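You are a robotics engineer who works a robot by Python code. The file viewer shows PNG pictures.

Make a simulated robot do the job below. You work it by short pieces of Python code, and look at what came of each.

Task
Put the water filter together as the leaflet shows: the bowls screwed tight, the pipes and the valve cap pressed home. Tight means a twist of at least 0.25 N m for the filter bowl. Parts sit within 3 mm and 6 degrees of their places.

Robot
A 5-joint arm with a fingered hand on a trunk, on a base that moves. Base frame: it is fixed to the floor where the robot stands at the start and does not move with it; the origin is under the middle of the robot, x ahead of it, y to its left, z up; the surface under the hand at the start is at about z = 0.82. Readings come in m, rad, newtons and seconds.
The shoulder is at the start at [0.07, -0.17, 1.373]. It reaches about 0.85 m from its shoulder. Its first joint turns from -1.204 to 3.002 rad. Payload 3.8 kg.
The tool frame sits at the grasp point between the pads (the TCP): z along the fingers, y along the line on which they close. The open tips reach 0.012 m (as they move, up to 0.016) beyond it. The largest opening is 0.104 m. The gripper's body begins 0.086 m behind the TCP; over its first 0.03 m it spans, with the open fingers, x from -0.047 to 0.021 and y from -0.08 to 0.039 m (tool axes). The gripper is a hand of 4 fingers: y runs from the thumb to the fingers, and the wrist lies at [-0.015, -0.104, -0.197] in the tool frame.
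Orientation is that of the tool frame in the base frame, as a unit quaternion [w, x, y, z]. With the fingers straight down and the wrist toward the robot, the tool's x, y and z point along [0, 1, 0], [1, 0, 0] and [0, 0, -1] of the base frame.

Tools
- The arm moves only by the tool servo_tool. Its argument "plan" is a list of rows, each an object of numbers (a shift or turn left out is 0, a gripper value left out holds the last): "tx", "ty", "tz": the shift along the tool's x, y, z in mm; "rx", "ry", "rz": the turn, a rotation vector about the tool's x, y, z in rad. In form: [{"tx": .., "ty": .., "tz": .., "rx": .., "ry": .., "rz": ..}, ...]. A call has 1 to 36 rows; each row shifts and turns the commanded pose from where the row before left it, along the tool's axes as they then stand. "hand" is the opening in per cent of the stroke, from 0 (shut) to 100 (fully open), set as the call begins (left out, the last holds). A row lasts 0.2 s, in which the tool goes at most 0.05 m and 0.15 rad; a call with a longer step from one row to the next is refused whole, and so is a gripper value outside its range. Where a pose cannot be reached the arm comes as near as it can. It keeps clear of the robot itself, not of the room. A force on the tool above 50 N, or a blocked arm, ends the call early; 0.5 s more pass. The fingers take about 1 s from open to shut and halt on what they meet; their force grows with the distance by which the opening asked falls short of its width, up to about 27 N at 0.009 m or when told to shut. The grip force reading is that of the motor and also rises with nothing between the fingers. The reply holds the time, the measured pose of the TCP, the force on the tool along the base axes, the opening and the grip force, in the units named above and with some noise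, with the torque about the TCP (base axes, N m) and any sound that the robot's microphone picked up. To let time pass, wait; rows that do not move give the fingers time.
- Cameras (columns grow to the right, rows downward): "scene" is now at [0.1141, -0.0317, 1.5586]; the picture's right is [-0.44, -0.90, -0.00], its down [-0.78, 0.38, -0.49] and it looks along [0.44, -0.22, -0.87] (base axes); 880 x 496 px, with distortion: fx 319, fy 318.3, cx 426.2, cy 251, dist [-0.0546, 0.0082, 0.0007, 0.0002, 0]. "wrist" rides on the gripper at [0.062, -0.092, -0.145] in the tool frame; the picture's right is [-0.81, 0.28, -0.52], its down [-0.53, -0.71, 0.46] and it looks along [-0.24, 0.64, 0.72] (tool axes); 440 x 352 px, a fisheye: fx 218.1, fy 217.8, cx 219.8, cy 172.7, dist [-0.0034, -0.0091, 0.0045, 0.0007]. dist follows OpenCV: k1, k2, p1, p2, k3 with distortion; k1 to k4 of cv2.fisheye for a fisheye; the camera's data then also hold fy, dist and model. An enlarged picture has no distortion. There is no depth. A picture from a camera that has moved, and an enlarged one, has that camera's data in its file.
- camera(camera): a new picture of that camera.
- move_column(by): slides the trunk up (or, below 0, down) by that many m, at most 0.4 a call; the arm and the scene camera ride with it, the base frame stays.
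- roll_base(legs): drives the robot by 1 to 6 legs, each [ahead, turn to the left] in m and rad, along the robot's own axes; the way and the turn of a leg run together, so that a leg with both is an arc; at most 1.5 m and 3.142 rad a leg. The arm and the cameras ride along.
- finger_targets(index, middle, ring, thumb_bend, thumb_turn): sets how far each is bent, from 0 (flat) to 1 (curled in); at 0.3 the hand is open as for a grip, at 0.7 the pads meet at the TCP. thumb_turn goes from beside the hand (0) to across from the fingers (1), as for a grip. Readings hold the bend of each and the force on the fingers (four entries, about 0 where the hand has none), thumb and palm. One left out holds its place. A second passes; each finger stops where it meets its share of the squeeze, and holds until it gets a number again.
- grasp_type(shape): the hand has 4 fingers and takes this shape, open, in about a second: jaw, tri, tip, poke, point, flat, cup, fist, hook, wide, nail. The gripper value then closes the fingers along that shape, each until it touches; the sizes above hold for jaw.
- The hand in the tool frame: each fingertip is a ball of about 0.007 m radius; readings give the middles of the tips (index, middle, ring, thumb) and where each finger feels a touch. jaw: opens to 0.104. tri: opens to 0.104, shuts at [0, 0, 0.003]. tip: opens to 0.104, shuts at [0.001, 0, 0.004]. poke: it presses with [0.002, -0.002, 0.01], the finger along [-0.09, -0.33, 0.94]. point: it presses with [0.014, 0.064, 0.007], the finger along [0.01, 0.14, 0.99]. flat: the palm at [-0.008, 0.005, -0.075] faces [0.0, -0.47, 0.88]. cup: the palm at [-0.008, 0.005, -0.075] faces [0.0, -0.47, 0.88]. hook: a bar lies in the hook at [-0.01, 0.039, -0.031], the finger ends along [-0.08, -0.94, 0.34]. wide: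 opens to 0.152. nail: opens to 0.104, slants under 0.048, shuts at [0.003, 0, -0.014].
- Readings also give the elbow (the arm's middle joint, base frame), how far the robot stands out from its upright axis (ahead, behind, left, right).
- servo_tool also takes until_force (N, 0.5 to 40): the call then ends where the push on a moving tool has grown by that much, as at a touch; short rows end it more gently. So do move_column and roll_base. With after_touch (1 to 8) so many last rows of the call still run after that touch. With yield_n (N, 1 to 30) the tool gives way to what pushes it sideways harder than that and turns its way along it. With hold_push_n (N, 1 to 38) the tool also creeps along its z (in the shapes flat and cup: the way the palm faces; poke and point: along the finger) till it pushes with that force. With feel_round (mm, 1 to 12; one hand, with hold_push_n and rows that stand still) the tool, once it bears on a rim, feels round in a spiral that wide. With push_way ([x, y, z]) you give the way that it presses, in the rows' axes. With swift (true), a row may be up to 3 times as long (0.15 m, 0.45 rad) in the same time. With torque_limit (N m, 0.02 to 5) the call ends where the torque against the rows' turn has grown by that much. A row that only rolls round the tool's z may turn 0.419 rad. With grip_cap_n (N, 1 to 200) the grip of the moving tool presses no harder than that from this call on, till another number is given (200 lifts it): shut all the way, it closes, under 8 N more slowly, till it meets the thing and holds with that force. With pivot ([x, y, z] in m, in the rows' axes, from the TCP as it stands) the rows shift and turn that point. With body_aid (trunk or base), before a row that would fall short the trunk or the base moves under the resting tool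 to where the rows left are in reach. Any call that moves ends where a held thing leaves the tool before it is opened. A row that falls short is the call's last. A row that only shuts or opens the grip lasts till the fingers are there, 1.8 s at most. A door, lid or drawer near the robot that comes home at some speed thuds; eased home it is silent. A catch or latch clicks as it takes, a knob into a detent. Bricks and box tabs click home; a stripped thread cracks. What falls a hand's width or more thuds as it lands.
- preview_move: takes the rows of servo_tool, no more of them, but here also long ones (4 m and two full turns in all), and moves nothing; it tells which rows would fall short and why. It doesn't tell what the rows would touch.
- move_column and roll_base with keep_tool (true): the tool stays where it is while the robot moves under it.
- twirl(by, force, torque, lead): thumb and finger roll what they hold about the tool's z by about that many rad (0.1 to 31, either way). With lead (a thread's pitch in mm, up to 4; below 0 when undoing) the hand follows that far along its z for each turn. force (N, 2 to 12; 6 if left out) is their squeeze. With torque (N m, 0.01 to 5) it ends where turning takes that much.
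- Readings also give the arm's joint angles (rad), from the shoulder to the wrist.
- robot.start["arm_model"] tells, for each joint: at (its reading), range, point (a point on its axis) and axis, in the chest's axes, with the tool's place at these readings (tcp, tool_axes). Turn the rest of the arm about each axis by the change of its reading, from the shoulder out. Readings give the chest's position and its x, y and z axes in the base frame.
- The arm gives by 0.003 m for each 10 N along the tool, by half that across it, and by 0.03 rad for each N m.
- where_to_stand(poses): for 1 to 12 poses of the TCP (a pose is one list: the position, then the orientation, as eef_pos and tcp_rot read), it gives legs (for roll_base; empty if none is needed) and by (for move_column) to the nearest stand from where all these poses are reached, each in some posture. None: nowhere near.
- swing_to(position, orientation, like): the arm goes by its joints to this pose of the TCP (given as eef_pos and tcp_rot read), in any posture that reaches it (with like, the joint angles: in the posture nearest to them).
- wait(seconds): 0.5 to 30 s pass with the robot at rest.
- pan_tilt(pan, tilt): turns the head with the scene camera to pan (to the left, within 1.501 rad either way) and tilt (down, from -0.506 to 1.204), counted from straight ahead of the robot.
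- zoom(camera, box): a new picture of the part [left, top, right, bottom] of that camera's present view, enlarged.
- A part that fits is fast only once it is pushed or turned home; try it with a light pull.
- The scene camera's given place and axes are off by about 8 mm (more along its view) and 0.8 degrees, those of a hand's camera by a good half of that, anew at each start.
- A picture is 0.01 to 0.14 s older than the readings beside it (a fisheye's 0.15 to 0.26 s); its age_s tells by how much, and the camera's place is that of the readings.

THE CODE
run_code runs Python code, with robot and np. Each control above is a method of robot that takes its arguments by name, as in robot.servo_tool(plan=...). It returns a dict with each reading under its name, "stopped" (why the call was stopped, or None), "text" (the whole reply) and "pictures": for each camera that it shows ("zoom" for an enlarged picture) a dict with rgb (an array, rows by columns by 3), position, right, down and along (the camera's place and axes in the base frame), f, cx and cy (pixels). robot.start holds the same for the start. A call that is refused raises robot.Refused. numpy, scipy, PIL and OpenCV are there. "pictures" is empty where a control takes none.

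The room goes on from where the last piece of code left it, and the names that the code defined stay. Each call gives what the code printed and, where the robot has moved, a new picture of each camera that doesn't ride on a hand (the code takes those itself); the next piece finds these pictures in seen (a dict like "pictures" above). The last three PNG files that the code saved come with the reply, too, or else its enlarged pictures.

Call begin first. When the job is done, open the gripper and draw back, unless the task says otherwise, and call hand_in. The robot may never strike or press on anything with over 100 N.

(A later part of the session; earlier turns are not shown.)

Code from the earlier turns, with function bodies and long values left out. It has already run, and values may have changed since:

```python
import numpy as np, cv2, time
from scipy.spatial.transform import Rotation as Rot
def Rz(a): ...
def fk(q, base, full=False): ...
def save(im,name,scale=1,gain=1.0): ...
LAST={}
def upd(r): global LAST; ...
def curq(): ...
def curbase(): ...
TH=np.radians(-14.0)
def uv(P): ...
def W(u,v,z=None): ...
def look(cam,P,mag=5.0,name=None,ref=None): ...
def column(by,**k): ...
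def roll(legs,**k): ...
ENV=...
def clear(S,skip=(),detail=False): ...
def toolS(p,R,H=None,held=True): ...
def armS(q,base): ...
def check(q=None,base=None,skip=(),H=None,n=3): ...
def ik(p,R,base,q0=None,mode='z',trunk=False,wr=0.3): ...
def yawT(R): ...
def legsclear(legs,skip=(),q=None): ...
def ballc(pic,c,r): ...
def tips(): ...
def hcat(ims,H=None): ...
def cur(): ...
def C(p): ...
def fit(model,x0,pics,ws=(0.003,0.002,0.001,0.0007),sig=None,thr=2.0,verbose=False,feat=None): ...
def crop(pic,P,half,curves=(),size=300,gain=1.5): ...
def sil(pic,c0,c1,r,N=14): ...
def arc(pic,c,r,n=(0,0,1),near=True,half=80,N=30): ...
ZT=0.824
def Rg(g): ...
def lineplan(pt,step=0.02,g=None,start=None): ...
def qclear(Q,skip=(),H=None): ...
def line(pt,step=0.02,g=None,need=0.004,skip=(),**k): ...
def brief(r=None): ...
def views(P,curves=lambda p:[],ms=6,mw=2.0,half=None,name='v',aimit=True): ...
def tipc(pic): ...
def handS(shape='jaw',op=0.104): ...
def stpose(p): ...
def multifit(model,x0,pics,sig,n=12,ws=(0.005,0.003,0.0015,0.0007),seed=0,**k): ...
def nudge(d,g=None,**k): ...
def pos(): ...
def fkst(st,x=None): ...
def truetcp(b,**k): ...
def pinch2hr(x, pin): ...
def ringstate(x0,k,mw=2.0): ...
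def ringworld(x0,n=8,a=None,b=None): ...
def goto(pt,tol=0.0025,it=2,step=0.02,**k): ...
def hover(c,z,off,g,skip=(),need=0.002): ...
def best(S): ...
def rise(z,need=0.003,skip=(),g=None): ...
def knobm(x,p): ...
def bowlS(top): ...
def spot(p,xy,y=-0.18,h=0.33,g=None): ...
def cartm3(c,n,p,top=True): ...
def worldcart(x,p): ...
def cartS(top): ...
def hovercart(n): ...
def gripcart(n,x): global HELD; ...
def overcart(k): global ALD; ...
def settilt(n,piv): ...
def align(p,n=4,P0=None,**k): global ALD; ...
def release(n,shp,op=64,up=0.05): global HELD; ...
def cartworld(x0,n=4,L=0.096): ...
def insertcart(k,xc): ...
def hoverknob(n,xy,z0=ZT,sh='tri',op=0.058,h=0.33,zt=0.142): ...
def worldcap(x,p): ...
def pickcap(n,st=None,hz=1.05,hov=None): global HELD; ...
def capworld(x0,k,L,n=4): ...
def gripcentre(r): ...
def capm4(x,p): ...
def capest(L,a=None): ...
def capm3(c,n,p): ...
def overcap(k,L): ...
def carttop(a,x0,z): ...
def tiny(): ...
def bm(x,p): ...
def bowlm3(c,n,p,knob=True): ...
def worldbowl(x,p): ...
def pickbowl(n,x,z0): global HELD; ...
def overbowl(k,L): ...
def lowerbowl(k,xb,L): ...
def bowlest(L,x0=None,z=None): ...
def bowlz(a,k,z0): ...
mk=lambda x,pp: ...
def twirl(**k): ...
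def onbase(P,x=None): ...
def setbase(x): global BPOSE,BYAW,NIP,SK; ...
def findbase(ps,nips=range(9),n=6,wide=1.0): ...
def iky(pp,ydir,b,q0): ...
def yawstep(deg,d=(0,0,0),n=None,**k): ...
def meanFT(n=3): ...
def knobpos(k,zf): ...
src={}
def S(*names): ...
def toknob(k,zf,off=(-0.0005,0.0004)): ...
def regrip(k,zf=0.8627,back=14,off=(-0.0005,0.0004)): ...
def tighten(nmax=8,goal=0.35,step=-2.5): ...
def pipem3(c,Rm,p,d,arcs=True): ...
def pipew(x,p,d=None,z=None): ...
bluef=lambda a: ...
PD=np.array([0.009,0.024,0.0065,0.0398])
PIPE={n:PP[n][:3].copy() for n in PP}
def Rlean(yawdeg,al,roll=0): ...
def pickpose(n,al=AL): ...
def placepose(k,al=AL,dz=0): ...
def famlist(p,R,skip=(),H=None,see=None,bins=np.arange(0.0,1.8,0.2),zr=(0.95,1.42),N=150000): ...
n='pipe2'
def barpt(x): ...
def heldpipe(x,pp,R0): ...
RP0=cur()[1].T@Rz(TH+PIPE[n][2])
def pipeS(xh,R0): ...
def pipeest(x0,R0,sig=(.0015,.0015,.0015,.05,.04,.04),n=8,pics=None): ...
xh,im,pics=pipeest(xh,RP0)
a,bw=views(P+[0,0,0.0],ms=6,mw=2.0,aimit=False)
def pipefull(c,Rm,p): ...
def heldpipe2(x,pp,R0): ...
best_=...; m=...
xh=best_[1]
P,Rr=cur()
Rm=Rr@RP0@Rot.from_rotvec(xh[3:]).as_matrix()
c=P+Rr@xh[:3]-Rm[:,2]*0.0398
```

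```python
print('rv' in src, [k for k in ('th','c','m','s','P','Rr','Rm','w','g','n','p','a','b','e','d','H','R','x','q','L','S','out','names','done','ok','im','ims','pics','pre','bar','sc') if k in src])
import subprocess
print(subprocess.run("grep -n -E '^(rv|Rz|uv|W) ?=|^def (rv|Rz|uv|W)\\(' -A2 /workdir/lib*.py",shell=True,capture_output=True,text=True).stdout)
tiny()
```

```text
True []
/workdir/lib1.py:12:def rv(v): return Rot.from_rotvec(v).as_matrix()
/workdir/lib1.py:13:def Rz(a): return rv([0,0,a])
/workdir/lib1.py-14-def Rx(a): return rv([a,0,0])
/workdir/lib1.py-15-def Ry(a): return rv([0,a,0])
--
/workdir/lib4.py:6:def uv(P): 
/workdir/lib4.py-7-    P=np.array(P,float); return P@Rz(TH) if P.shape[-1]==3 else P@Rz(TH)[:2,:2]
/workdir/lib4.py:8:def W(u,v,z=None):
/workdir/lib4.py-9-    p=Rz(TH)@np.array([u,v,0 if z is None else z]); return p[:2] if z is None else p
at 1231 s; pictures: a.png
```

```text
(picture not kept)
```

```python
def rv(v): return Rot.from_rotvec(v).as_matrix()
print(sorted(src.keys()))
m=lambda x,pp:heldpipe2(x,pp,RP0)
xh=multifit(m,xh,[a,bw],[.001,.001,.001,.04,.04,.04],n=6,ws=(0.002,0.001,0.0006)); print(xh,fit.info)
def pipestate(xh,R0=None):
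    P,Rr=cur(); Rm=Rr@(RP0 if R0 is None else R0)@rv(xh[3:]); c=P+Rr@xh[:3]-Rm[:,2]*0.0398
    print('e',uv(Rm[:,0]),'w',uv(Rm[:,1]),'n',uv(Rm[:,2]),'feet',uv(c-0.0225*Rm[:,0]),uv(c+0.0225*Rm[:,0]),'tcp',uv(P)); return c,Rm
pipestate(xh)
save(hcat([crop(a,P,0.075,m(xh,a),640,2.4),crop(bw,P,0.075,m(xh,bw),640,2.2)]),'a.png')
```

```text
['B', 'C', 'R2q', 'RT', 'Rdown', 'Rg', 'Rx', 'Ry', 'Rz', 'W', '_rod', '_rodv', 'aim', 'align', 'arc', 'armS', 'armto', 'ba', 'ballc', 'basem', 'best', 'bodyS', 'bowlest', 'bowlm3', 'bowlshape', 'brief', 'cal', 'camR', 'capest', 'capm3', 'capshape', 'capworld', 'cartS', 'cartm3', 'cartshape', 'carttop', 'cartworld', 'chain', 'check', 'circ', 'clear', 'column', 'crop', 'cur', 'curbase', 'curq', 'cylm', 'dW', 'descend', 'draw', 'drive', 'drive_options', 'family', 'feats', 'findbase', 'fit', 'fixyaw', 'fk', 'fk_chest', 'goto', 'grid', 'gripcart', 'gripcentre', 'hand', 'handS', 'hcat', 'head', 'headpos', 'heldring', 'hover', 'hovercart', 'hoverknob', 'ik', 'iky', 'inhand', 'insertcart', 'keep', 'knobm', 'knobpos', 'legs_tst', 'legsclear', 'line', 'lineplan', 'logR', 'look', 'lowerbowl', 'meanFT', 'moved6', 'multifit', 'nrm', 'nudge', 'onbase', 'onz', 'overbowl', 'overcap', 'overcart', 'pathclear', 'pickbowl', 'pickcap', 'pinch2hr', 'proj', 'q2R', 'q7', 'qclear', 'qrows', 'ray', 'rect', 'redf', 'rel', 'ringm3', 'ringshape', 'ringstate', 'rise', 'rv', 'save', 'sdf1', 'segdist', 'servo', 'setbase', 'sethand', 'settilt', 'shape', 'shifted', 'shot', 'show2', 'showb', 'sil', 'simlegs', 'sockm', 'spot', 'stands', 'stpose', 'swingq', 'tipc', 'tips', 'toolS', 'tracks', 'travel', 'tri', 'truetcp', 'trunkto', 'turnto', 'upd', 'uv', 'views', 'visib', 'worldbowl', 'worldcap', 'worldcart', 'worldring', 'wrap', 'wristpic', 'yawT', 'yawstep', 'zoombox']
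[ 0.0175 -0.0068 -0.0086  0.1924 -1.1663  0.0073] inl 0.62 med 0.19mm
e [ 0.4031 -0.0522  0.9137] w [-0.2076  0.9671  0.1468] n [-0.8913 -0.2489  0.379 ] feet [0.6166 0.3438 0.8749] [0.6347 0.3415 0.916 ] tcp [0.6064 0.345  0.9074]
at 1231 s; pictures: a.png
```

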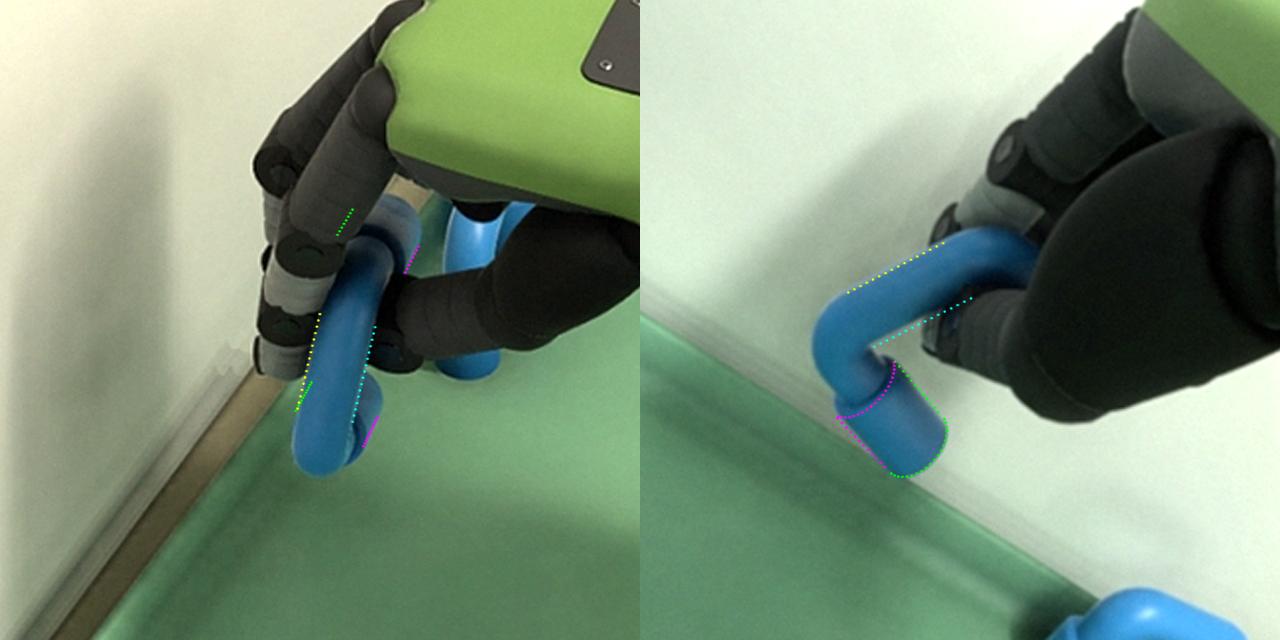

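```python
HELD=pipeS(xh,RP0); HS=handS('tri',0.0)
column(-0.030); brief()
print(legsclear([[-0.085,0]]))
roll([[-0.085,0]]); brief()
Rt=RP0@rv(xh[3:]); piv=xh[:3]-Rt[:,2]*0.0398-Rt[:,0]*0.0315
P,Rr=cur(); pw=P+Rr@piv; print('pivot',uv(pw))
for beta in (45,35,25,15,5):
    g2=Rt@[np.sin(np.radians(beta)),0,np.cos(np.radians(beta))]
    for tr in (0,):
        q=curq(); b=curbase(); pt=P.copy()
        for it in range(6):
            q,e=ik(pt,Rg(g2),b,q); Rq=fk(q,b)[1]; pt=np.r_[P[:2],ZT+0.002-(Rq@piv)[2]]
        print(beta,q.round(2),'%.4f'%e,'e',uv(Rq@Rt[:,0]).round(2),'tcp',uv(pt),clear(toolS(pt,Rq,held=False),(),3),clear(armS(q,b)[0],(),1))
tiny()
```

```text
stop: None | uvz [0.6063 0.3455 0.8772] zT [-0.056  0.576 -0.815] yaw 95.9 F [-0.1, 0.0, 0.0] T [-0.01, -0.03, -0.01] op 0.0 g 19.9 ff [4.7, 0.9, 0.0, 0.0, 5.2] q [-0.34  1.19  0.72  0.93  1.17] u -0.058 v -0.050 hd 91.4 z 1.242
    touch [[0.0109, 0.0073, -0.0206], [-0.0123, 0.0094, -0.0126], None, [0.0042, -0.0047, -0.0201]]
(0.0198, ('hand', 'table', 'u -0.058 v -0.050 hd 91.4 z 1.242'))
stop: None | uvz [0.6067 0.2597 0.8769] zT [-0.058  0.576 -0.815] yaw 95.8 F [0.2, -0.8, 0.7] T [-0.01, -0.03, -0.01] op 0.0 g 20.4 ff [2.4, 0.7, 0.1, 0.0, 3.0] q [-0.34  1.19  0.72  0.93  1.17] u -0.055 v -0.135 hd 91.5 z 1.244
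    touch [[0.0091, 0.0085, -0.0199], [-0.0132, 0.0081, -0.0126], None, [0.0028, -0.0046, -0.02]]
pivot [0.6132 0.2592 0.8361]
45 [-0.45  1.24  0.84  0.69  1.68] 0.0000 e [ 0.7  -0.08  0.71] tcp [0.6067 0.2597 0.8653] [('table', 0.0329), ('spout', 0.0808), ('pipe1', 0.0827)] [('bowl1', 0.0787)]
35 [-0.42  1.21  0.81  0.69  1.85] 0.0000 e [ 0.8  -0.18  0.57] tcp [0.6067 0.2597 0.8631] [('table', 0.0308), ('spout', 0.0687), ('pipe1', 0.0813)] [('spout', 0.0696)]
25 [-0.37  1.16  0.76  0.71  2.  ] 0.0000 e [ 0.86 -0.28  0.42] tcp [0.6067 0.2597 0.8597] [('table', 0.026), ('spout', 0.0526), ('drip', 0.0815)] [('spout', 0.0533)]
15 [-0.3   1.1   0.69  0.76  2.12] 0.0000 e [ 0.89 -0.38  0.26] tcp [0.6067 0.2597 0.8553] [('table', 0.0205), ('spout', 0.0329), ('drip', 0.0715)] [('spout', 0.0332)]
5 [-0.22  1.04  0.59  0.82  2.23] 0.0000 e [ 0.88 -0.47  0.09] tcp [0.6067 0.2597 0.85  ] [('spout', 0.0106), ('table', 0.012), ('drip', 0.0683)] [('spout', 0.0103)]
at 1234 s; pictures: scene, a.png
```

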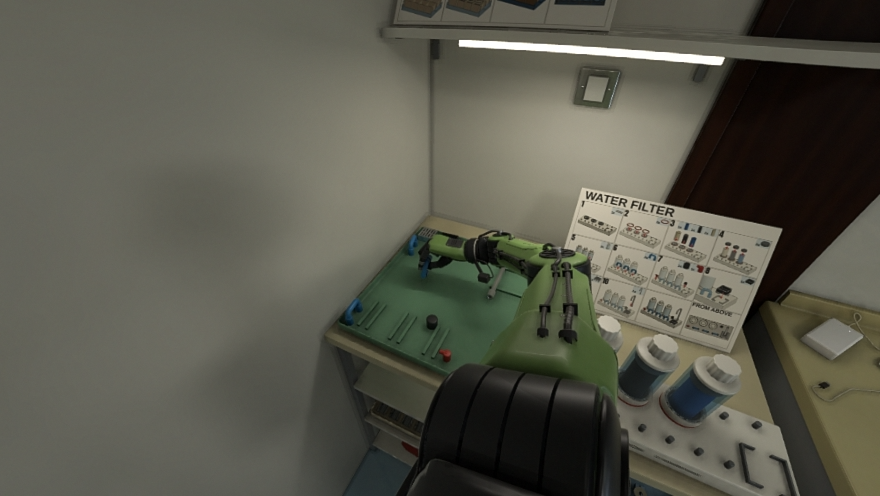

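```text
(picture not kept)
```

```python
P=cur()[0]; a,bw=views(P,ms=6,mw=2.0)
m=lambda x,pp:heldpipe2(x,pp,RP0)
xh=multifit(m,xh,[a,bw],[.001,.001,.001,.06,.06,.06],n=8,ws=(0.003,0.0015,0.0006)); print(xh,fit.info); pipestate(xh)
im1=hcat([crop(a,P,0.07,m(xh,a),420,2.4),crop(bw,P,0.07,m(xh,bw),420,2.2)])
Rt=RP0@rv(xh[3:]); HELD=pipeS(xh,RP0)
for beta,z in ((45,0.8765),(28,0.872),(15,0.866)):
    g2=Rt@[np.sin(np.radians(beta)),0,np.cos(np.radians(beta))]
    line(np.r_[P[:2],z],g=g2,need=0.004); brief()
P=cur()[0]; a,bw=views(P,ms=6,mw=2.0)
xh=multifit(m,xh,[a,bw],[.001,.001,.001,.06,.06,.06],n=8,ws=(0.003,0.0015,0.0006)); print(xh,fit.info); pipestate(xh)
save(np.vstack([im1,hcat([crop(a,P,0.07,m(xh,a),420,2.4),crop(bw,P,0.07,m(xh,bw),420,2.2)])]),'a.png')
```

```text
[ 0.019  -0.005  -0.0117  0.2002 -1.1932 -0.0332] inl 0.64 med 0.16mm
e [ 0.3814 -0.0953  0.9195] w [-0.1779  0.9685  0.1742] n [-0.9071 -0.23    0.3524] feet [0.6191 0.2604 0.8485] [0.6363 0.2561 0.8899] tcp [0.6095 0.2618 0.8766]
stop: None | uvz [0.6063 0.259  0.877 ] zT [-0.276  0.456 -0.846] yaw 69.2 F [-0.6, 0.5, 0.2] T [0.0, -0.02, 0.0] op 0.0 g 19.6 ff [1.9, 0.4, 0.0, 0.0, 2.3] q [-0.48  1.28  0.84  0.73  1.73] u -0.056 v -0.134 hd 91.5 z 1.244
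    touch [[0.0092, 0.008, -0.0202], [-0.0101, 0.0086, -0.0133], None, [0.0043, -0.0034, -0.02]]
stop: None | uvz [0.6035 0.2597 0.8716] zT [-0.409  0.571 -0.712] yaw 52.8 F [-0.2, 0.4, -0.9] T [0.0, 0.03, 0.0] op 0.0 g 9.8 ff [2.0, 0.3, 0.0, 0.1, 2.2] q [-0.39  1.19  0.77  0.75  1.99] u -0.054 v -0.134 hd 91.5 z 1.246
    touch [[0.0094, 0.0071, -0.0207], None, None, [0.0047, -0.0047, -0.02]]
stop: None | uvz [0.6078 0.2617 0.8647] zT [-0.468  0.675 -0.571] yaw 42.7 F [-0.1, 0.4, 0.0] T [0.02, 0.04, -0.01] op 0.0 g 15.6 ff [2.8, 1.0, 0.1, 0.1, 3.3] q [-0.3   1.12  0.68  0.8   2.16] u -0.055 v -0.133 hd 91.5 z 1.243
    touch [[0.0109, 0.0073, -0.02], [-0.0138, 0.009, -0.0138], None, [0.0037, -0.0041, -0.0204]]
[ 0.0198 -0.008  -0.0095  0.2478 -1.2697 -0.1255] inl 0.61 med 0.11mm
e [ 0.8151 -0.4672  0.3425] w [0.4921 0.8704 0.0163] n [-0.3057  0.1553  0.9394] feet [0.5902 0.2604 0.8392] [0.6269 0.2394 0.8546] tcp [0.6078 0.2615 0.8646]
at 1241 s; pictures: scene, a.png
```

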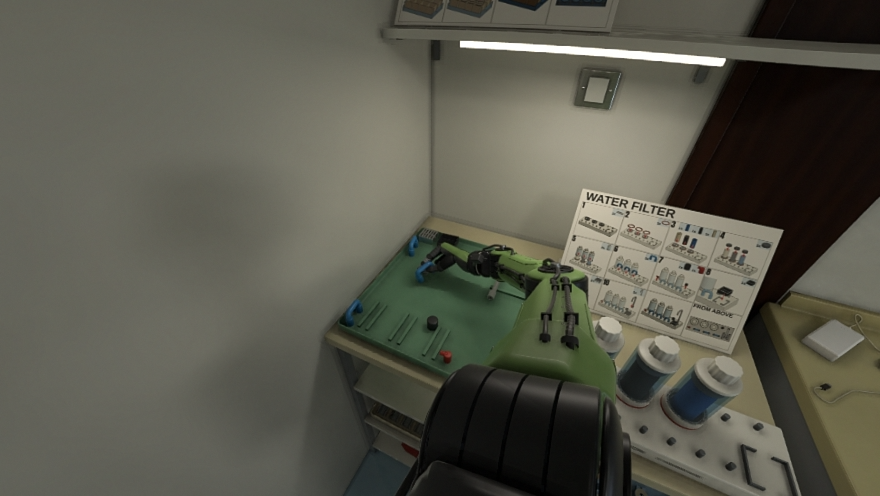

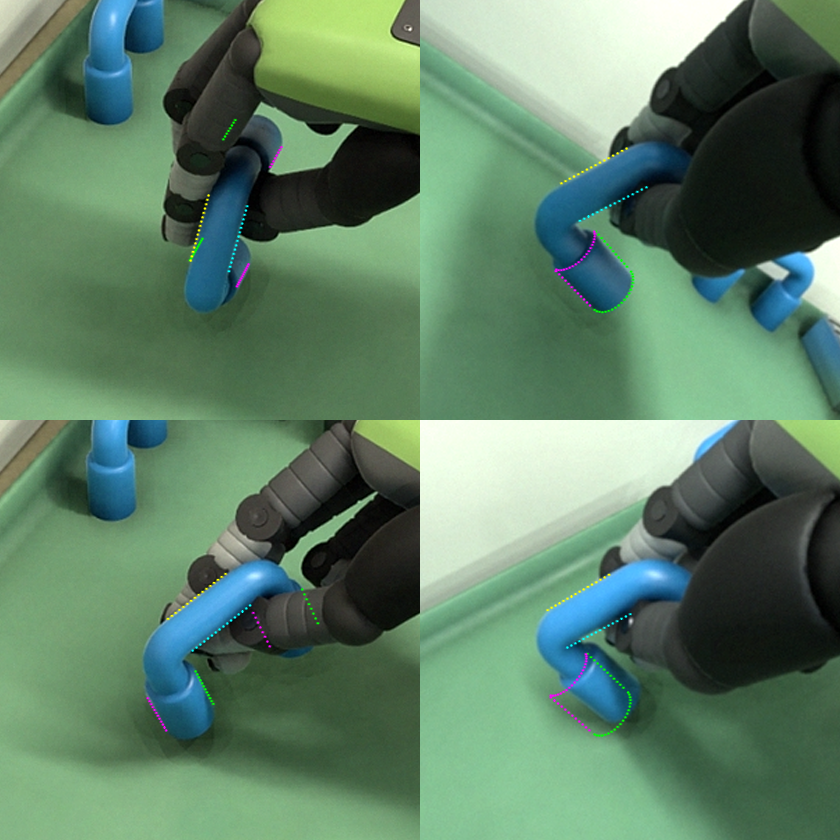

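```python
def heldpipe2(x,pp,R0):
    P,Rr=stpose(pp); Rm=Rr@R0@rv(x[3:]); c=P+Rr@x[:3]-Rm[:,2]*0.0398; e,nn=Rm[:,0],Rm[:,2]; f=c-0.0225*e
    o=sil(pp,f+nn*0.002,f+nn*0.022,0.009,12)+sil(pp,c+nn*0.0398-e*0.012,c+nn*0.0398+e*0.012,0.0065,16)
    o+=[arc(pp,f,0.009,nn,True,80,20),arc(pp,f+nn*0.024,0.009,nn,True,70,12)]
    return o
x1=multifit(m,xh+[0,0,0,0.1,0,0],[a,bw],[.002,.002,.002,.2,.15,.15],n=40,ws=(0.005,0.003,0.0015,0.0006)); print(x1,fit.info); pipestate(x1)
save(hcat([crop(a,P,0.06,m(x1,a),600,2.4),crop(bw,P,0.06,m(x1,bw),600,2.2)]),'a.png')
```

```text
[ 0.0199 -0.0081 -0.0097  0.2924 -1.2802 -0.0932] inl 0.69 med 0.12mm
e [ 0.8132 -0.4663  0.3483] w [0.4752 0.8774 0.0651] n [-0.336   0.1126  0.9351] feet [0.5914 0.262  0.8394] [0.628 0.241 0.855] tcp [0.6078 0.2615 0.8646]
at 1241 s; pictures: a.png
```

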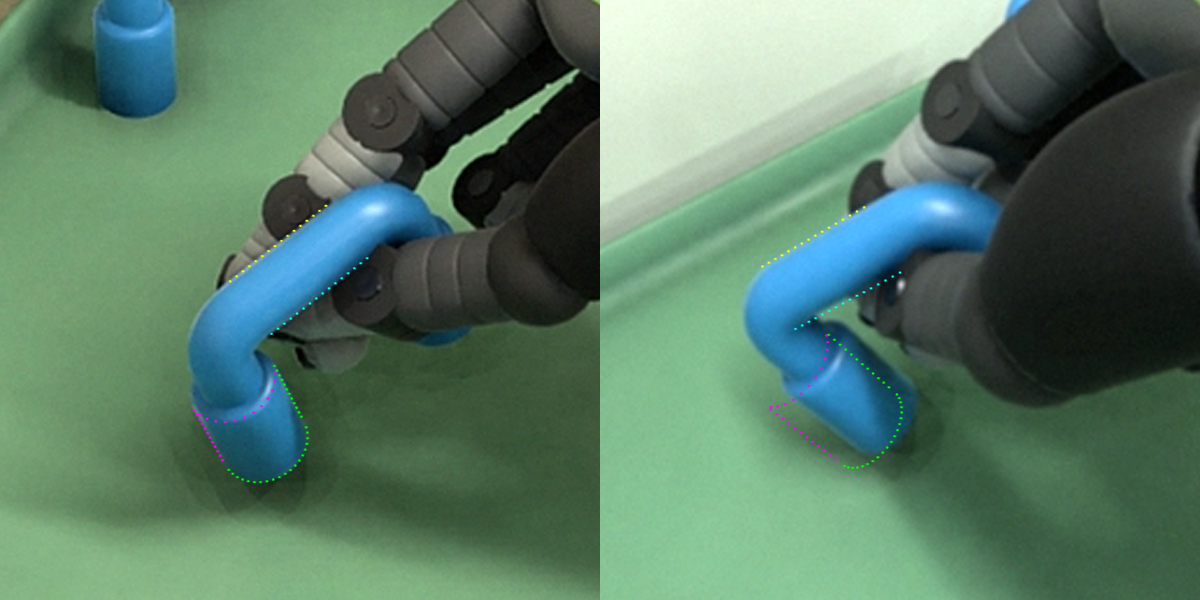

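```python
def bluef(im):
    s=im.sum(-1)+20.; return np.clip((im[...,2]-np.maximum(im[...,0],0.85*im[...,1]))/s,0.0,0.09)*900
def heldpipe3(x,pp,R0):
    P,Rr=stpose(pp); Rm=Rr@R0@rv(x[3:]); c=P+Rr@x[:3]-Rm[:,2]*0.0398; e,nn=Rm[:,0],Rm[:,2]; f=c-0.0225*e
    return sil(pp,f+nn*0.002,f+nn*0.022,0.009,12)+sil(pp,c+nn*0.0398-e*0.012,c+nn*0.0398+e*0.012,0.0065,16)+[arc(pp,f,0.009,nn,True,80,20)]
m=lambda x,pp:heldpipe3(x,pp,RP0); ims=[]
xo=np.array([0.019,-0.005,-0.0117,0.2002,-1.1932,-0.0332])
for pp in ([a],[bw],[a,bw]):
    x2=multifit(m,xo,pp,[.002,.002,.002,.1,.1,.1],n=16,ws=(0.005,0.003,0.0015,0.0006),feat=bluef); print(x2,fit.info); pipestate(x2)
    ims+=[crop(k,P,0.06,m(x2,k),330,2.2) for k in pp]
save(hcat(ims),'a.png')
```

```text
[ 0.0206 -0.0083 -0.0103  0.2832 -1.2795 -0.0913] inl 0.71 med 0.11mm
e [ 0.8166 -0.4607  0.3477] w [0.4719 0.8798 0.0573] n [-0.3323  0.1173  0.9359] feet [0.5909 0.2614 0.8402] [0.6277 0.2407 0.8558] tcp [0.6078 0.2615 0.8646]
[ 0.0174 -0.0034 -0.0055  0.2992 -1.3273 -0.189 ] inl 0.72 med 0.16mm
e [ 0.7566 -0.5165  0.401 ] w [0.5442 0.8374 0.0517] n [-0.3625  0.1791  0.9146] feet [0.5964 0.2656 0.8356] [0.6304 0.2423 0.8536] tcp [0.6078 0.2615 0.8646]
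[ 0.0188 -0.0062 -0.0077  0.3545 -1.3268 -0.2447] inl 0.52 med 0.27mm
e [ 0.7128 -0.5738  0.4034] w [0.5935 0.7999 0.089 ] n [-0.3737  0.1759  0.9107] feet [0.5962 0.2641 0.8375] [0.6283 0.2383 0.8556] tcp [0.6078 0.2615 0.8646]
at 1241 s; pictures: a.png
```

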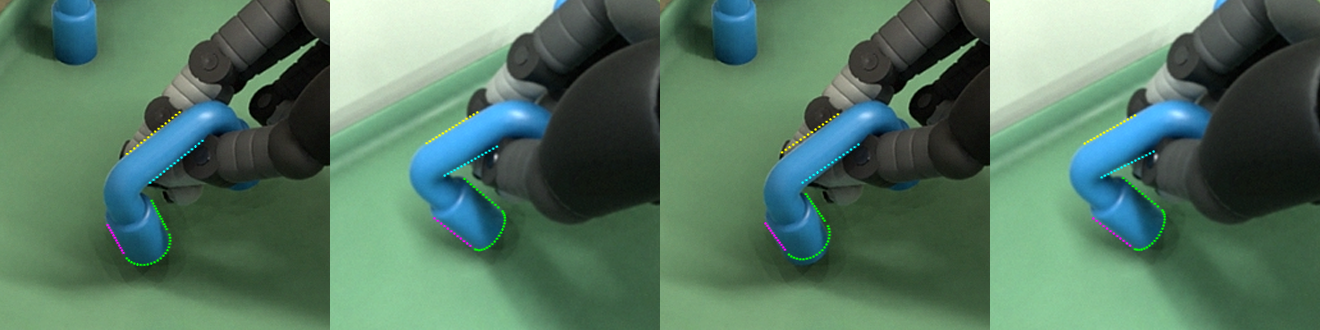

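```python
ims=[]
for i,dz in enumerate((-0.007,-0.003,-0.003)):
    column(dz,until_force=1.5); st=LAST['stopped']; F,T=meanFT(1); print(pos(),st,F,LAST['finger forces'])
    P=cur()[0]; a,bw=views(P,ms=6,mw=2.0,aimit=False); ims.append(np.vstack([crop(a,P,0.06,(),400,2.2),crop(bw,P,0.06,(),400,2.0)]))
    if st or F[2]>0.8: break
print(check())
save(np.hstack(ims),'a.png')
```

```text
[0.6073 0.2604 0.8586] None [ 0.51 -0.01 -0.15] [2.0, 0.0, 0.1, 0.0, 2.8, 0.0]
[0.6079 0.2592 0.8561] None [-0.28  0.03 -0.08] [6.7, 2.6, 0.0, 0.0, 8.4, 0.0]
[0.6081 0.2589 0.8559] the force on the tool changed by as much as was asked; the commanded pose is now the measured one [-0.14 -0.13 -0.46] [7.5, 1.0, 0.0, 0.0, 9.2, 0.0]
{'hand': [('table', 0.0137), ('spout', 0.0317), ('drip', 0.0691)], 'arm': [('spout', 0.0315), ('bowl1', 0.0524)], 'body': [('table', 0.093)]}
at 1245 s; pictures: scene, a.png
```

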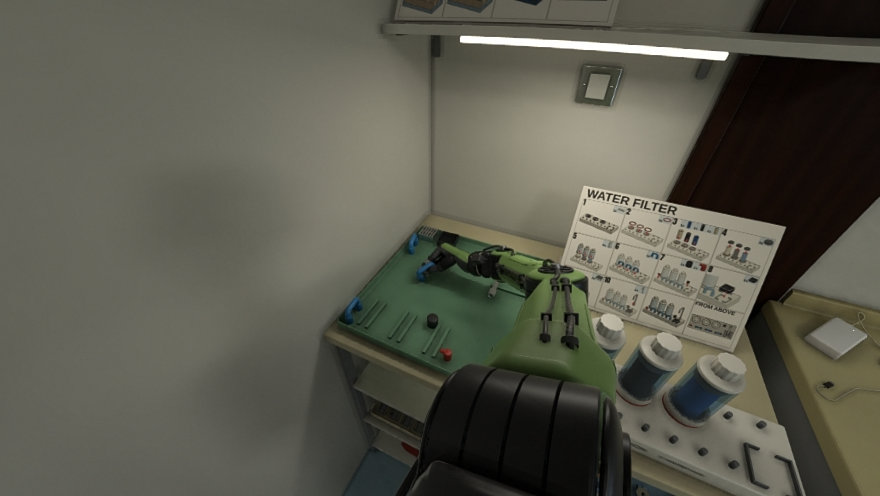

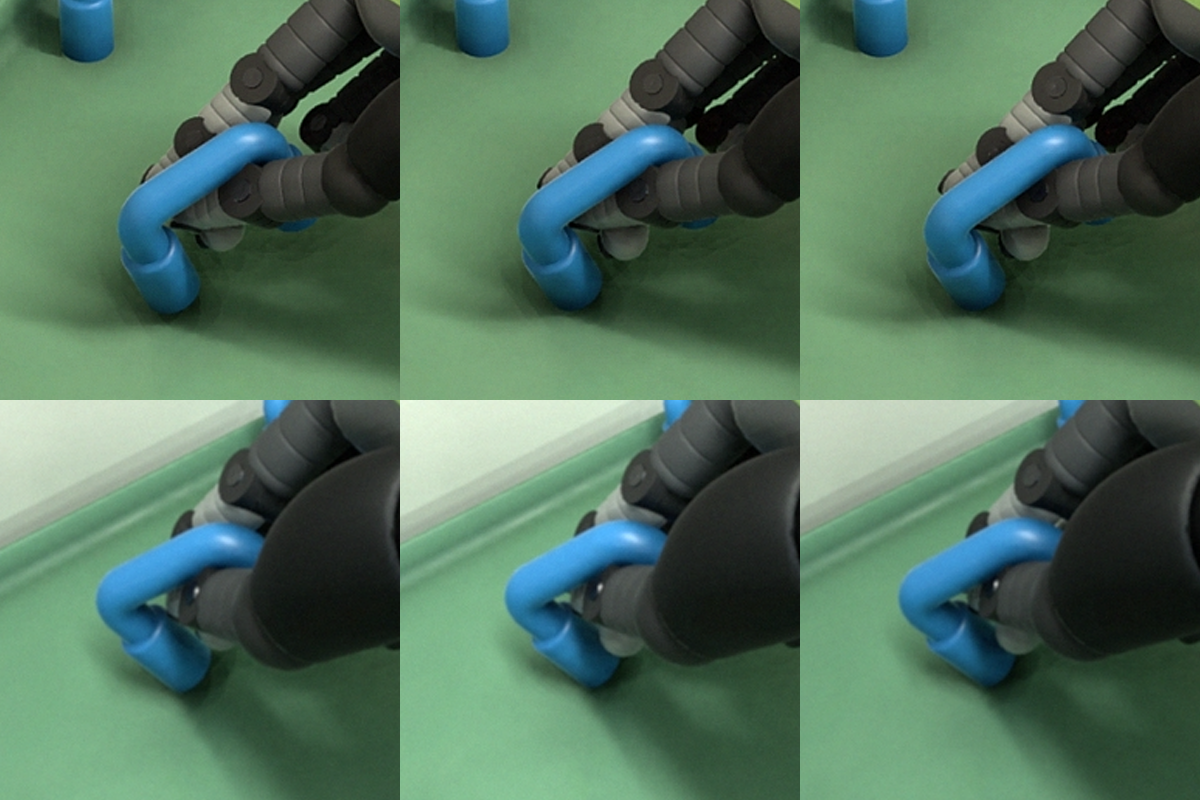

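```python
def ft(**k): return upd(robot.finger_targets(**k))
def peek(P=None,half=0.06,size=400,mw=2.0):
    P=cur()[0] if P is None else P; a,bw=views(P,ms=6,mw=mw,aimit=False); return a,bw,np.vstack([crop(a,P,half,(),size,2.2),crop(bw,P,half,(),size,2.0)])
print(LAST['bend']); ims=[]
for bnd in (0.66,0.60):
    ft(index=bnd,middle=bnd); print(LAST['bend'],LAST['fingertips'],LAST['finger forces'],LAST.get('touch'))
    a,bw,im=peek(size=480); ims.append(im)
save(np.hstack(ims),'a.png')
```

```text
[0.69, 0.75, 1.0, 0.7, 1.0]
[0.63, 0.66, 1.0, 0.71, 1.0] [[0.0066, 0.0148, 0.0051], [-0.0107, 0.0119, 0.0048], [-0.025, -0.0049, -0.0665], [0.0022, -0.0004, 0.0005]] [0.0, 0.0, 0.0, 0.1, 0.1, 0.0] None
[0.6, 0.6, 1.0, 0.73, 1.0] [[0.0063, 0.0196, 0.0033], [-0.0111, 0.0196, 0.0034], [-0.025, -0.0049, -0.0665], [0.0022, -0.0004, 0.0005]] [0.0, 0.1, 0.0, 0.1, 0.1, 0.1] None
at 1248 s; pictures: scene, a.png
```

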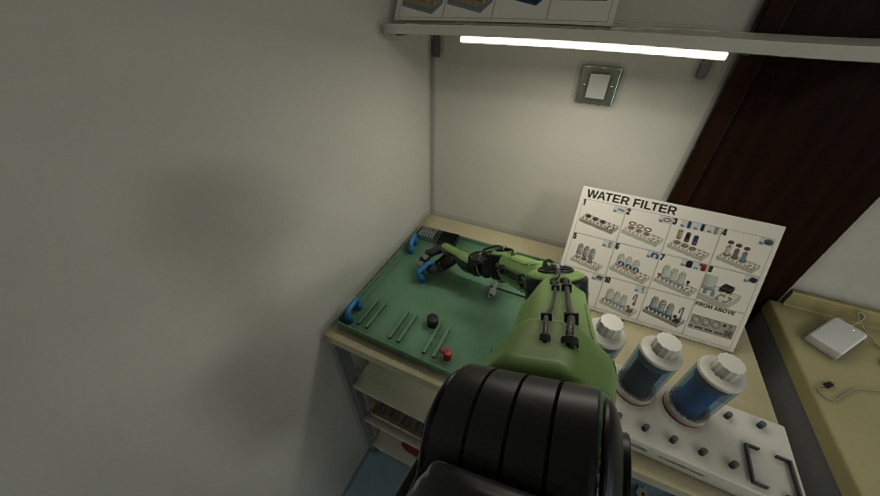

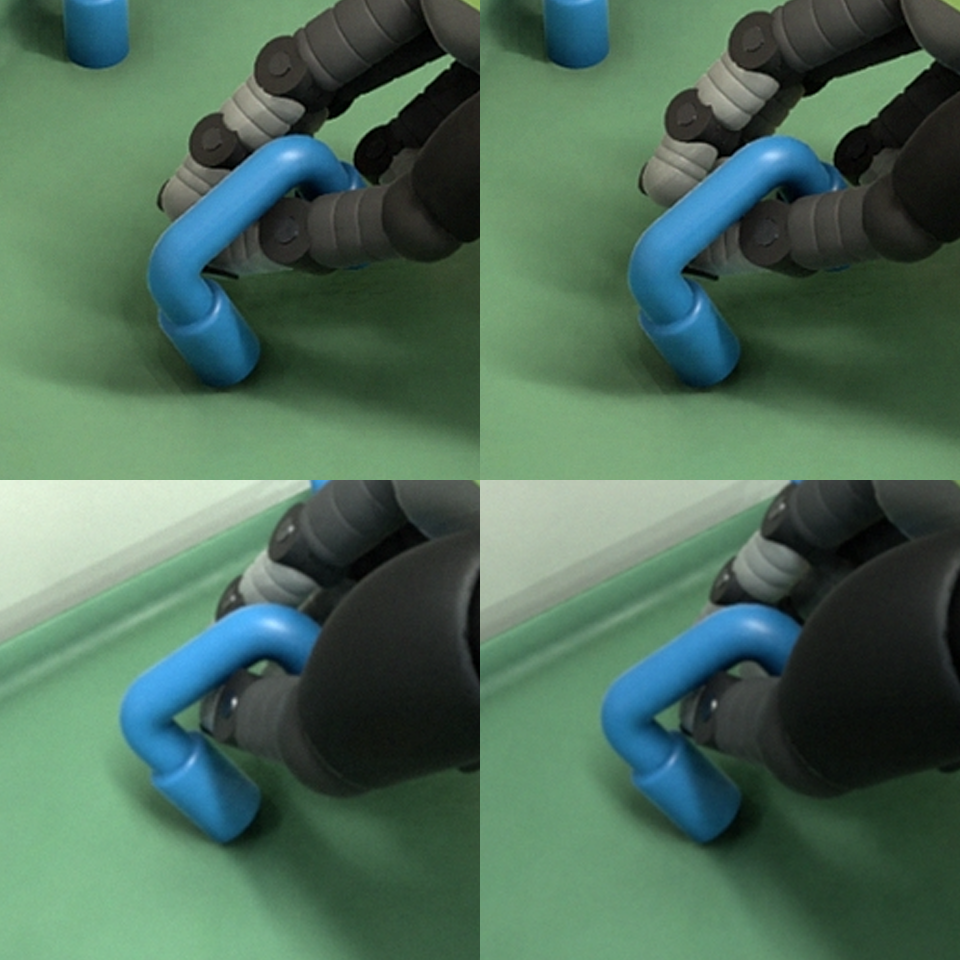

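```python
ims=[]
HELD=np.zeros((0,4))
for i,dz in enumerate((-0.005,-0.005,-0.004)):
    nudge([0.0015,-0.001,dz],step=0.0015,until_force=2); st=LAST['stopped']; F,T=meanFT(1); print(pos(),st,F,LAST['finger forces'],LAST.get('touch'))
    a,bw,im=peek(); ims.append(im)
    if st or F[2]>0.8: break
print(check())
save(np.hstack(ims),'a.png')
```

```text
[0.6094 0.2599 0.8509] None [-0.1   0.13  0.05] [0.0, 0.1, 0.1, 0.1, 0.0, 0.0] None
[0.6111 0.258  0.8472] None [-0.01 -0.06  0.18] [0.0, 0.1, 0.1, 0.0, 0.1, 0.0] None
[0.612  0.257  0.8424] None [-0.13  0.08 -0.08] [0.1, 0.0, 0.0, 0.1, 0.1, 0.1] None
{'hand': [('table', 0.0078), ('spout', 0.0174), ('drip', 0.0644)], 'arm': [('spout', 0.0179), ('table', 0.0464)], 'body': [('table', 0.0929)]}
at 1255 s; pictures: scene, a.png
```

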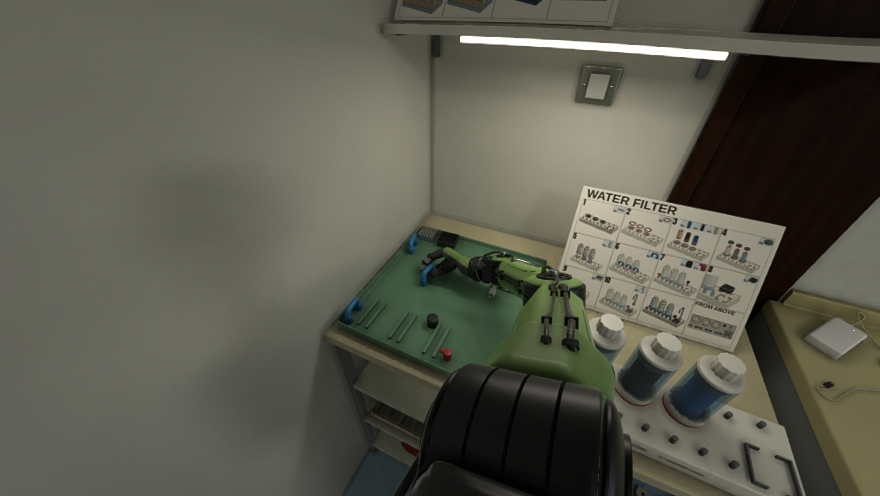

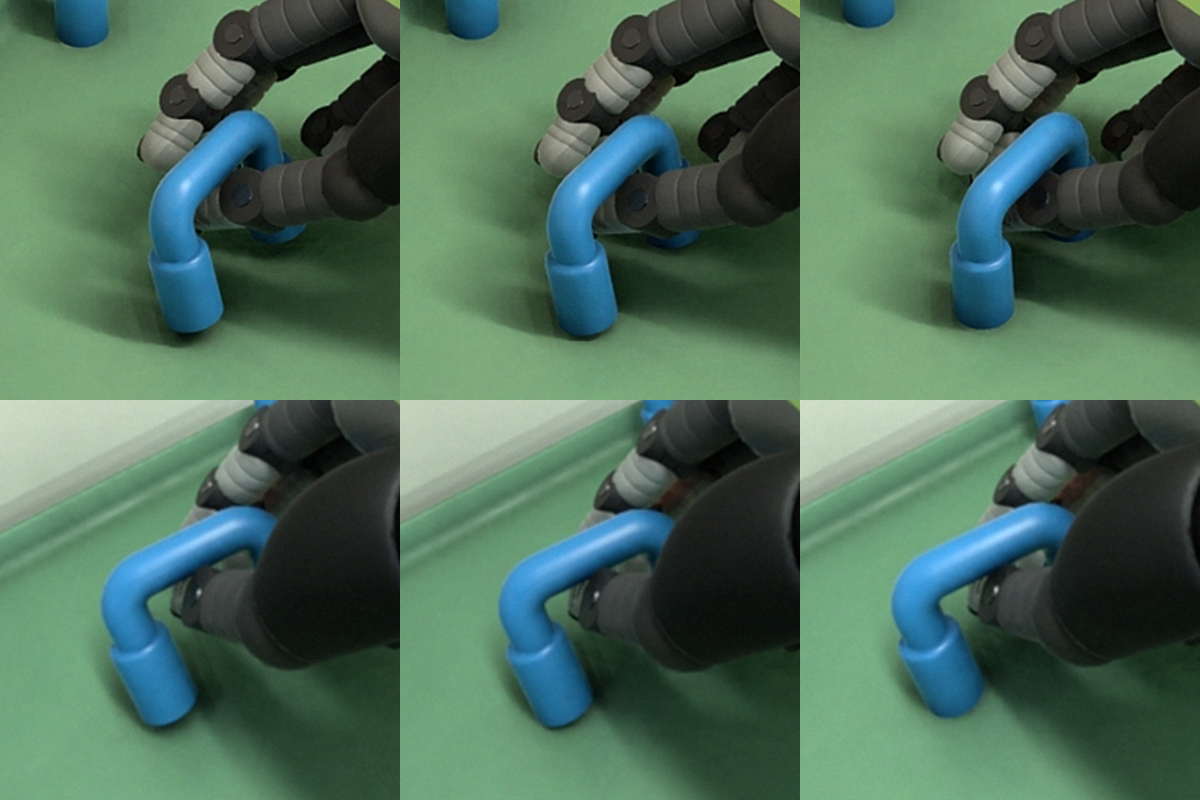

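```python
def pipew1(x,p):
    c=W(x[0],x[1],ZT); Rm=Rz(TH+x[2]); e,nn=Rm[:,0],Rm[:,2]; f=c-0.0225*e
    return sil(p,f+nn*0.002,f+nn*0.022,0.009,12)+sil(p,c+nn*0.0398-e*0.012,c+nn*0.0398+e*0.012,0.0065,16)+[arc(p,f,0.009,nn,True,80,20)]
res=[]
for pp in (a,bw):
    xs=multifit(pipew1,[0.613,0.25,-0.45],[pp],[.003,.003,.15],n=20,ws=(0.005,0.003,0.0015,0.0006),feat=bluef); print(xs,np.degrees(xs[2]),fit.info); res.append(xs)
P,Rr=cur()
save(hcat([crop(pp,P,0.06,pipew1(xs,pp)+[ballc(pp,t,0.0072) for t in tips()],560,2.2) for pp,xs in zip((a,bw),res)]),'a.png')
xs=res[0]; Rm=Rz(TH+xs[2]); c=W(xs[0],xs[1],ZT)
for t in LAST['fingertips']+[[0,-0.015,0.003],[0,-0.03,0.003],[0,-0.045,0.003]]: print(Rm.T@(P+Rr@t-c))
print(Rm.T@Rr)
```

```text
[ 0.6082  0.2479 -0.0822] -4.708140191675341 inl 0.74 med 0.08mm
[0.6106 0.2543 0.0127] 0.7266086792443579 inl 0.71 med 0.14mm
[0.0119 0.0286 0.0254]
[0.0208 0.0218 0.0115]
[ 0.0453 -0.0452  0.0356]
[0.0014 0.0102 0.0198]
[-0.0089  0.0011  0.0137]
[-0.0193 -0.0093  0.0108]
[-0.0298 -0.0197  0.0079]
[[-0.5236  0.6966 -0.4906]
 [ 0.3023  0.6902  0.6574]
 [ 0.7966  0.1959 -0.5719]]
at 1255 s; pictures: a.png
```

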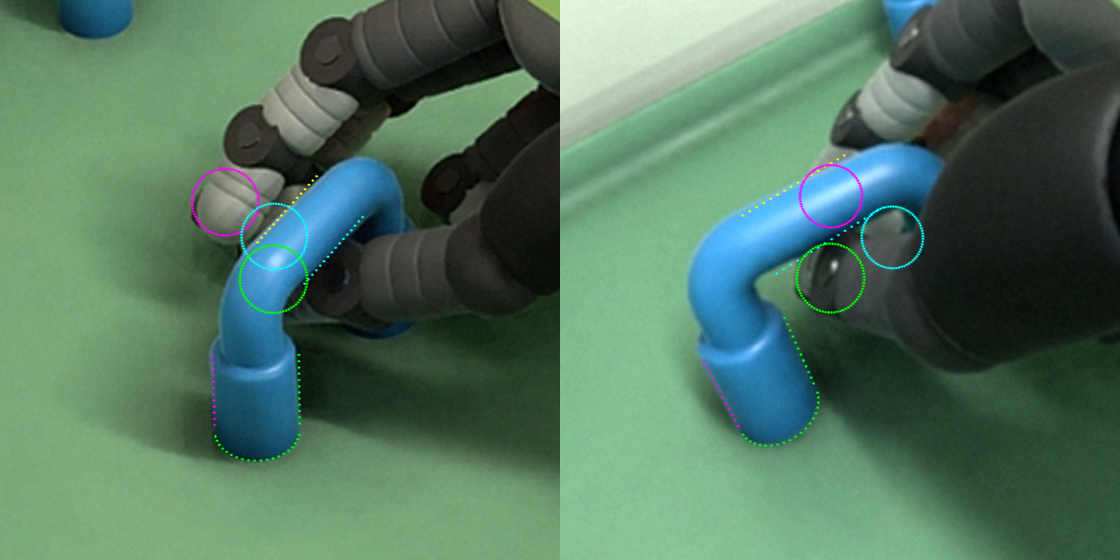

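```python
ft(index=0.35,middle=0.35); print(LAST['fingertips'])
wv=uv(Rm[:,1])
Q,err=lineplan(cur()[0]+W(*(-0.031*wv)),0.004,g=cur()[1].T@[0,0,1.]); print(err,qclear(Q,('table',)),yawT(fk(Q[-1],curbase())[1]))
nudge(-0.016*wv+[0.001,0,0],step=0.003,until_force=2); brief(); a,bw,im1=peek()
nudge(-0.016*wv+[0,0,0.0005],step=0.003,until_force=2); brief(); a,bw,im2=peek()
P,Rr=cur()
for t in LAST['fingertips']: print(Rm.T@(P+Rr@t-c))
save(np.hstack([im1,im2]),'a.png')
```

```text
[[0.0056, 0.0494, 0.0039], [-0.0112, 0.0514, 0.0056], [-0.025, -0.0049, -0.0665], [0.0022, -0.0004, 0.0005]]
1.9405997010225654e-13 (0.0139, ('hand', 'spout', 7)) 43.869990031134286
stop: None | uvz [0.6121 0.2415 0.8412] zT [-0.455  0.683 -0.571] yaw 41.6 F [-0.5, 1.2, 0.0] T [-0.01, 0.01, 0.01] op 0.0379 g 0.1 ff [0.1, 0.0, 0.1, 0.0, 0.0] q [-0.29  1.09  0.61  0.84  2.13] u -0.055 v -0.134 hd 91.5 z 1.234
stop: None | uvz [0.6105 0.2251 0.8426] zT [-0.478  0.666 -0.573] yaw 43.8 F [0.0, -0.1, 0.0] T [-0.01, 0.0, -0.02] op 0.0379 g 0.1 ff [0.0, 0.1, 0.1, 0.0, 0.0] q [-0.31  1.09  0.57  0.92  2.12] u -0.055 v -0.134 hd 91.5 z 1.234
[0.0327 0.0201 0.0306]
[0.0423 0.0149 0.0175]
[ 0.0499 -0.0743  0.0359]
[ 0.0024 -0.0219  0.02  ]
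at 1260 s; pictures: scene, a.png
```

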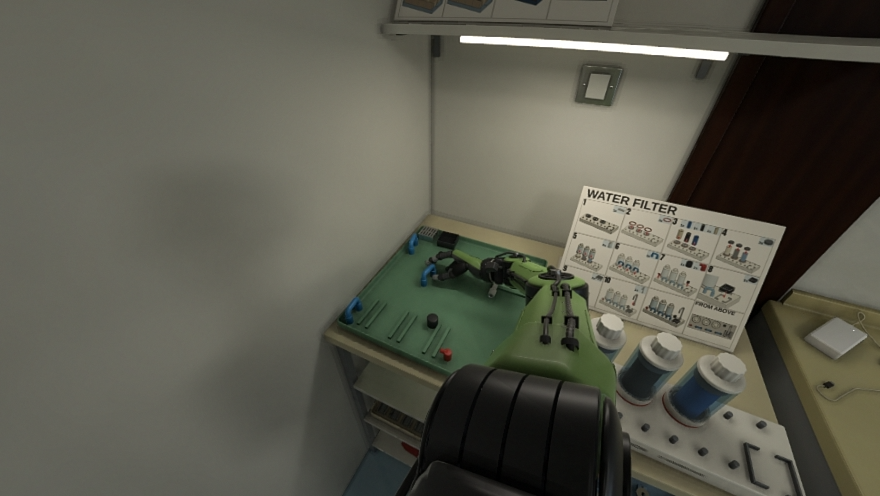

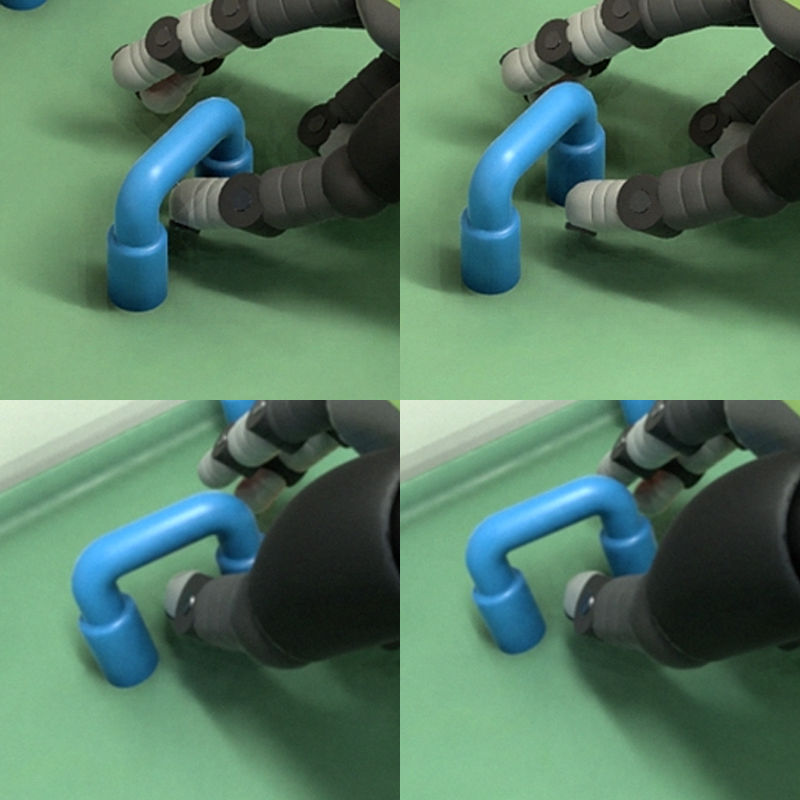

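```python
column(0.03,until_force=2); column(0.12); brief()
HS=handS('tri',0.07)
a=C(look('scene',W(0.608,0.248,0.845),6,'p2b'))
xs=multifit(lambda x,pp:pipew(x,pp),res[0],[a],[.001,.001,.03],n=5,ws=(0.003,0.0015,0.0006)); print(xs,np.degrees(xs[2]),fit.info); PIPE['pipe2']=xs
def pipeshape(x,z=ZT):
    e=np.array([np.cos(x[2]),np.sin(x[2])]); c=np.array(x[:2])
    return [('cyl',*(c+s*0.0225*e),0.009,z,z+0.024) for s in (1,-1)]+[('cyl',*(c+s*0.0225*e),0.0065,z,z+0.040) for s in (1,-1)]+[('cyl',*(c+s*e),0.0065,z+0.033,z+0.0465) for s in np.linspace(-0.017,0.017,7)]
for k in PIPE: ENV[k]=pipeshape(PIPE[k])
save(crop(a,W(*xs[:2],0.845),0.05,pipew(xs,a),400,2.0),'a.png')
Hh=handS('tri',0.066); print(Hh.round(3).tolist())
```

```text
stop: None | uvz [0.6112 0.2266 0.9915] zT [-0.477  0.665 -0.575] yaw 43.7 F [0.0, 0.2, -1.2] T [0.0, 0.02, 0.0] op 0.0379 g 0.0 ff [0.1, 0.0, 0.0, 0.0, 0.0] q [-0.31  1.09  0.58  0.92  2.12] u -0.054 v -0.135 hd 91.5 z 1.385
[ 0.6074  0.246  -0.1541] -8.82939916864232 inl 0.92 med 0.05mm
[[0.0, -0.04, 0.003, 0.008], [0.0, -0.043, -0.004, 0.008], [0.0, -0.045, -0.011, 0.009], [0.0, -0.047, -0.018, 0.009], [0.0, -0.046, -0.03, 0.01], [0.0, -0.046, -0.041, 0.01], [0.0, -0.046, -0.053, 0.011], [0.0, -0.042, -0.059, 0.013], [0.0, -0.038, -0.064, 0.015], [0.0, -0.034, -0.07, 0.017], [0.0, -0.033, -0.078, 0.017], [0.0, -0.032, -0.087, 0.018], [0.0, -0.031, -0.095, 0.018], [0.008, 0.04, 0.004, 0.008], [0.008, 0.043, -0.001, 0.008], [0.009, 0.046, -0.007, 0.008], [0.009, 0.049, -0.012, 0.008], [0.009, 0.051, -0.021, 0.009], [0.01, 0.053, -0.029, 0.009], [0.01, 0.056, -0.038, 0.01], [0.011, 0.047, -0.053, 0.01], [0.011, 0.039, -0.068, 0.01], [0.012, 0.03, -0.083, 0.011], [-0.009, 0.04, 0.004, 0.008], [-0.009, 0.043, -0.001, 0.008], [-0.009, 0.046, -0.007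, 0.008], [-0.009, 0.049, -0.012, 0.008], [-0.01, 0.051, -0.021, 0.009], [-0.01, 0.053, -0.029, 0.009], [-0.01, 0.056, -0.038, 0.01], [-0.01, 0.047, -0.053, 0.01], [-0.011, 0.039, -0.068, 0.01], [-0.011, 0.03, -0.083, 0.011], [-0.035, 0.03, -0.083, 0.011], [-0.033, 0.025, -0.058, 0.01], [-0.032, 0.02, -0.034, 0.01], [-0.03, 0.01, -0.034, 0.009], [-0.028, 0.0, -0.034, 0.008], [-0.026, -0.003, -0.043, 0.008], [-0.024, -0.006, -0.052, 0.008], [0.006, 0.02, -0.088, 0.014], [0.006, 0.002, -0.096, 0.015], [0.006, -0.015, -0.105, 0.016], [0.005, -0.032, -0.11, 0.019], [0.005, -0.048, -0.115, 0.022], [-0.013, 0.02, -0.088, 0.014], [-0.013, 0.002, -0.096, 0.015], [-0.013, -0.015, -0.105, 0.016], [-0.012, -0.032, -0.11, 0.019], [-0.01, -0.048, -0.115, 0.022], [-0.032, 0.02, -0.088, 0.014], [-0.032, 0.002, -0.096, 0.015], [-0.032, -0.015, -0.105, 0.016], [-0.029, -0.032, -0.11, 0.019], [-0.026, -0.048, -0.115, 0.022], [-0.015, -0.06, -0.14, 0.038], [-0.015, -0.08, -0.167, 0.046], [0.064, -0.094, -0.147, 0.017], [0.07, -0.108, -0.163, 0.021], [0.04, -0.08, -0.145, 0.016]]
at 1264 s; pictures: scene, a.png
```

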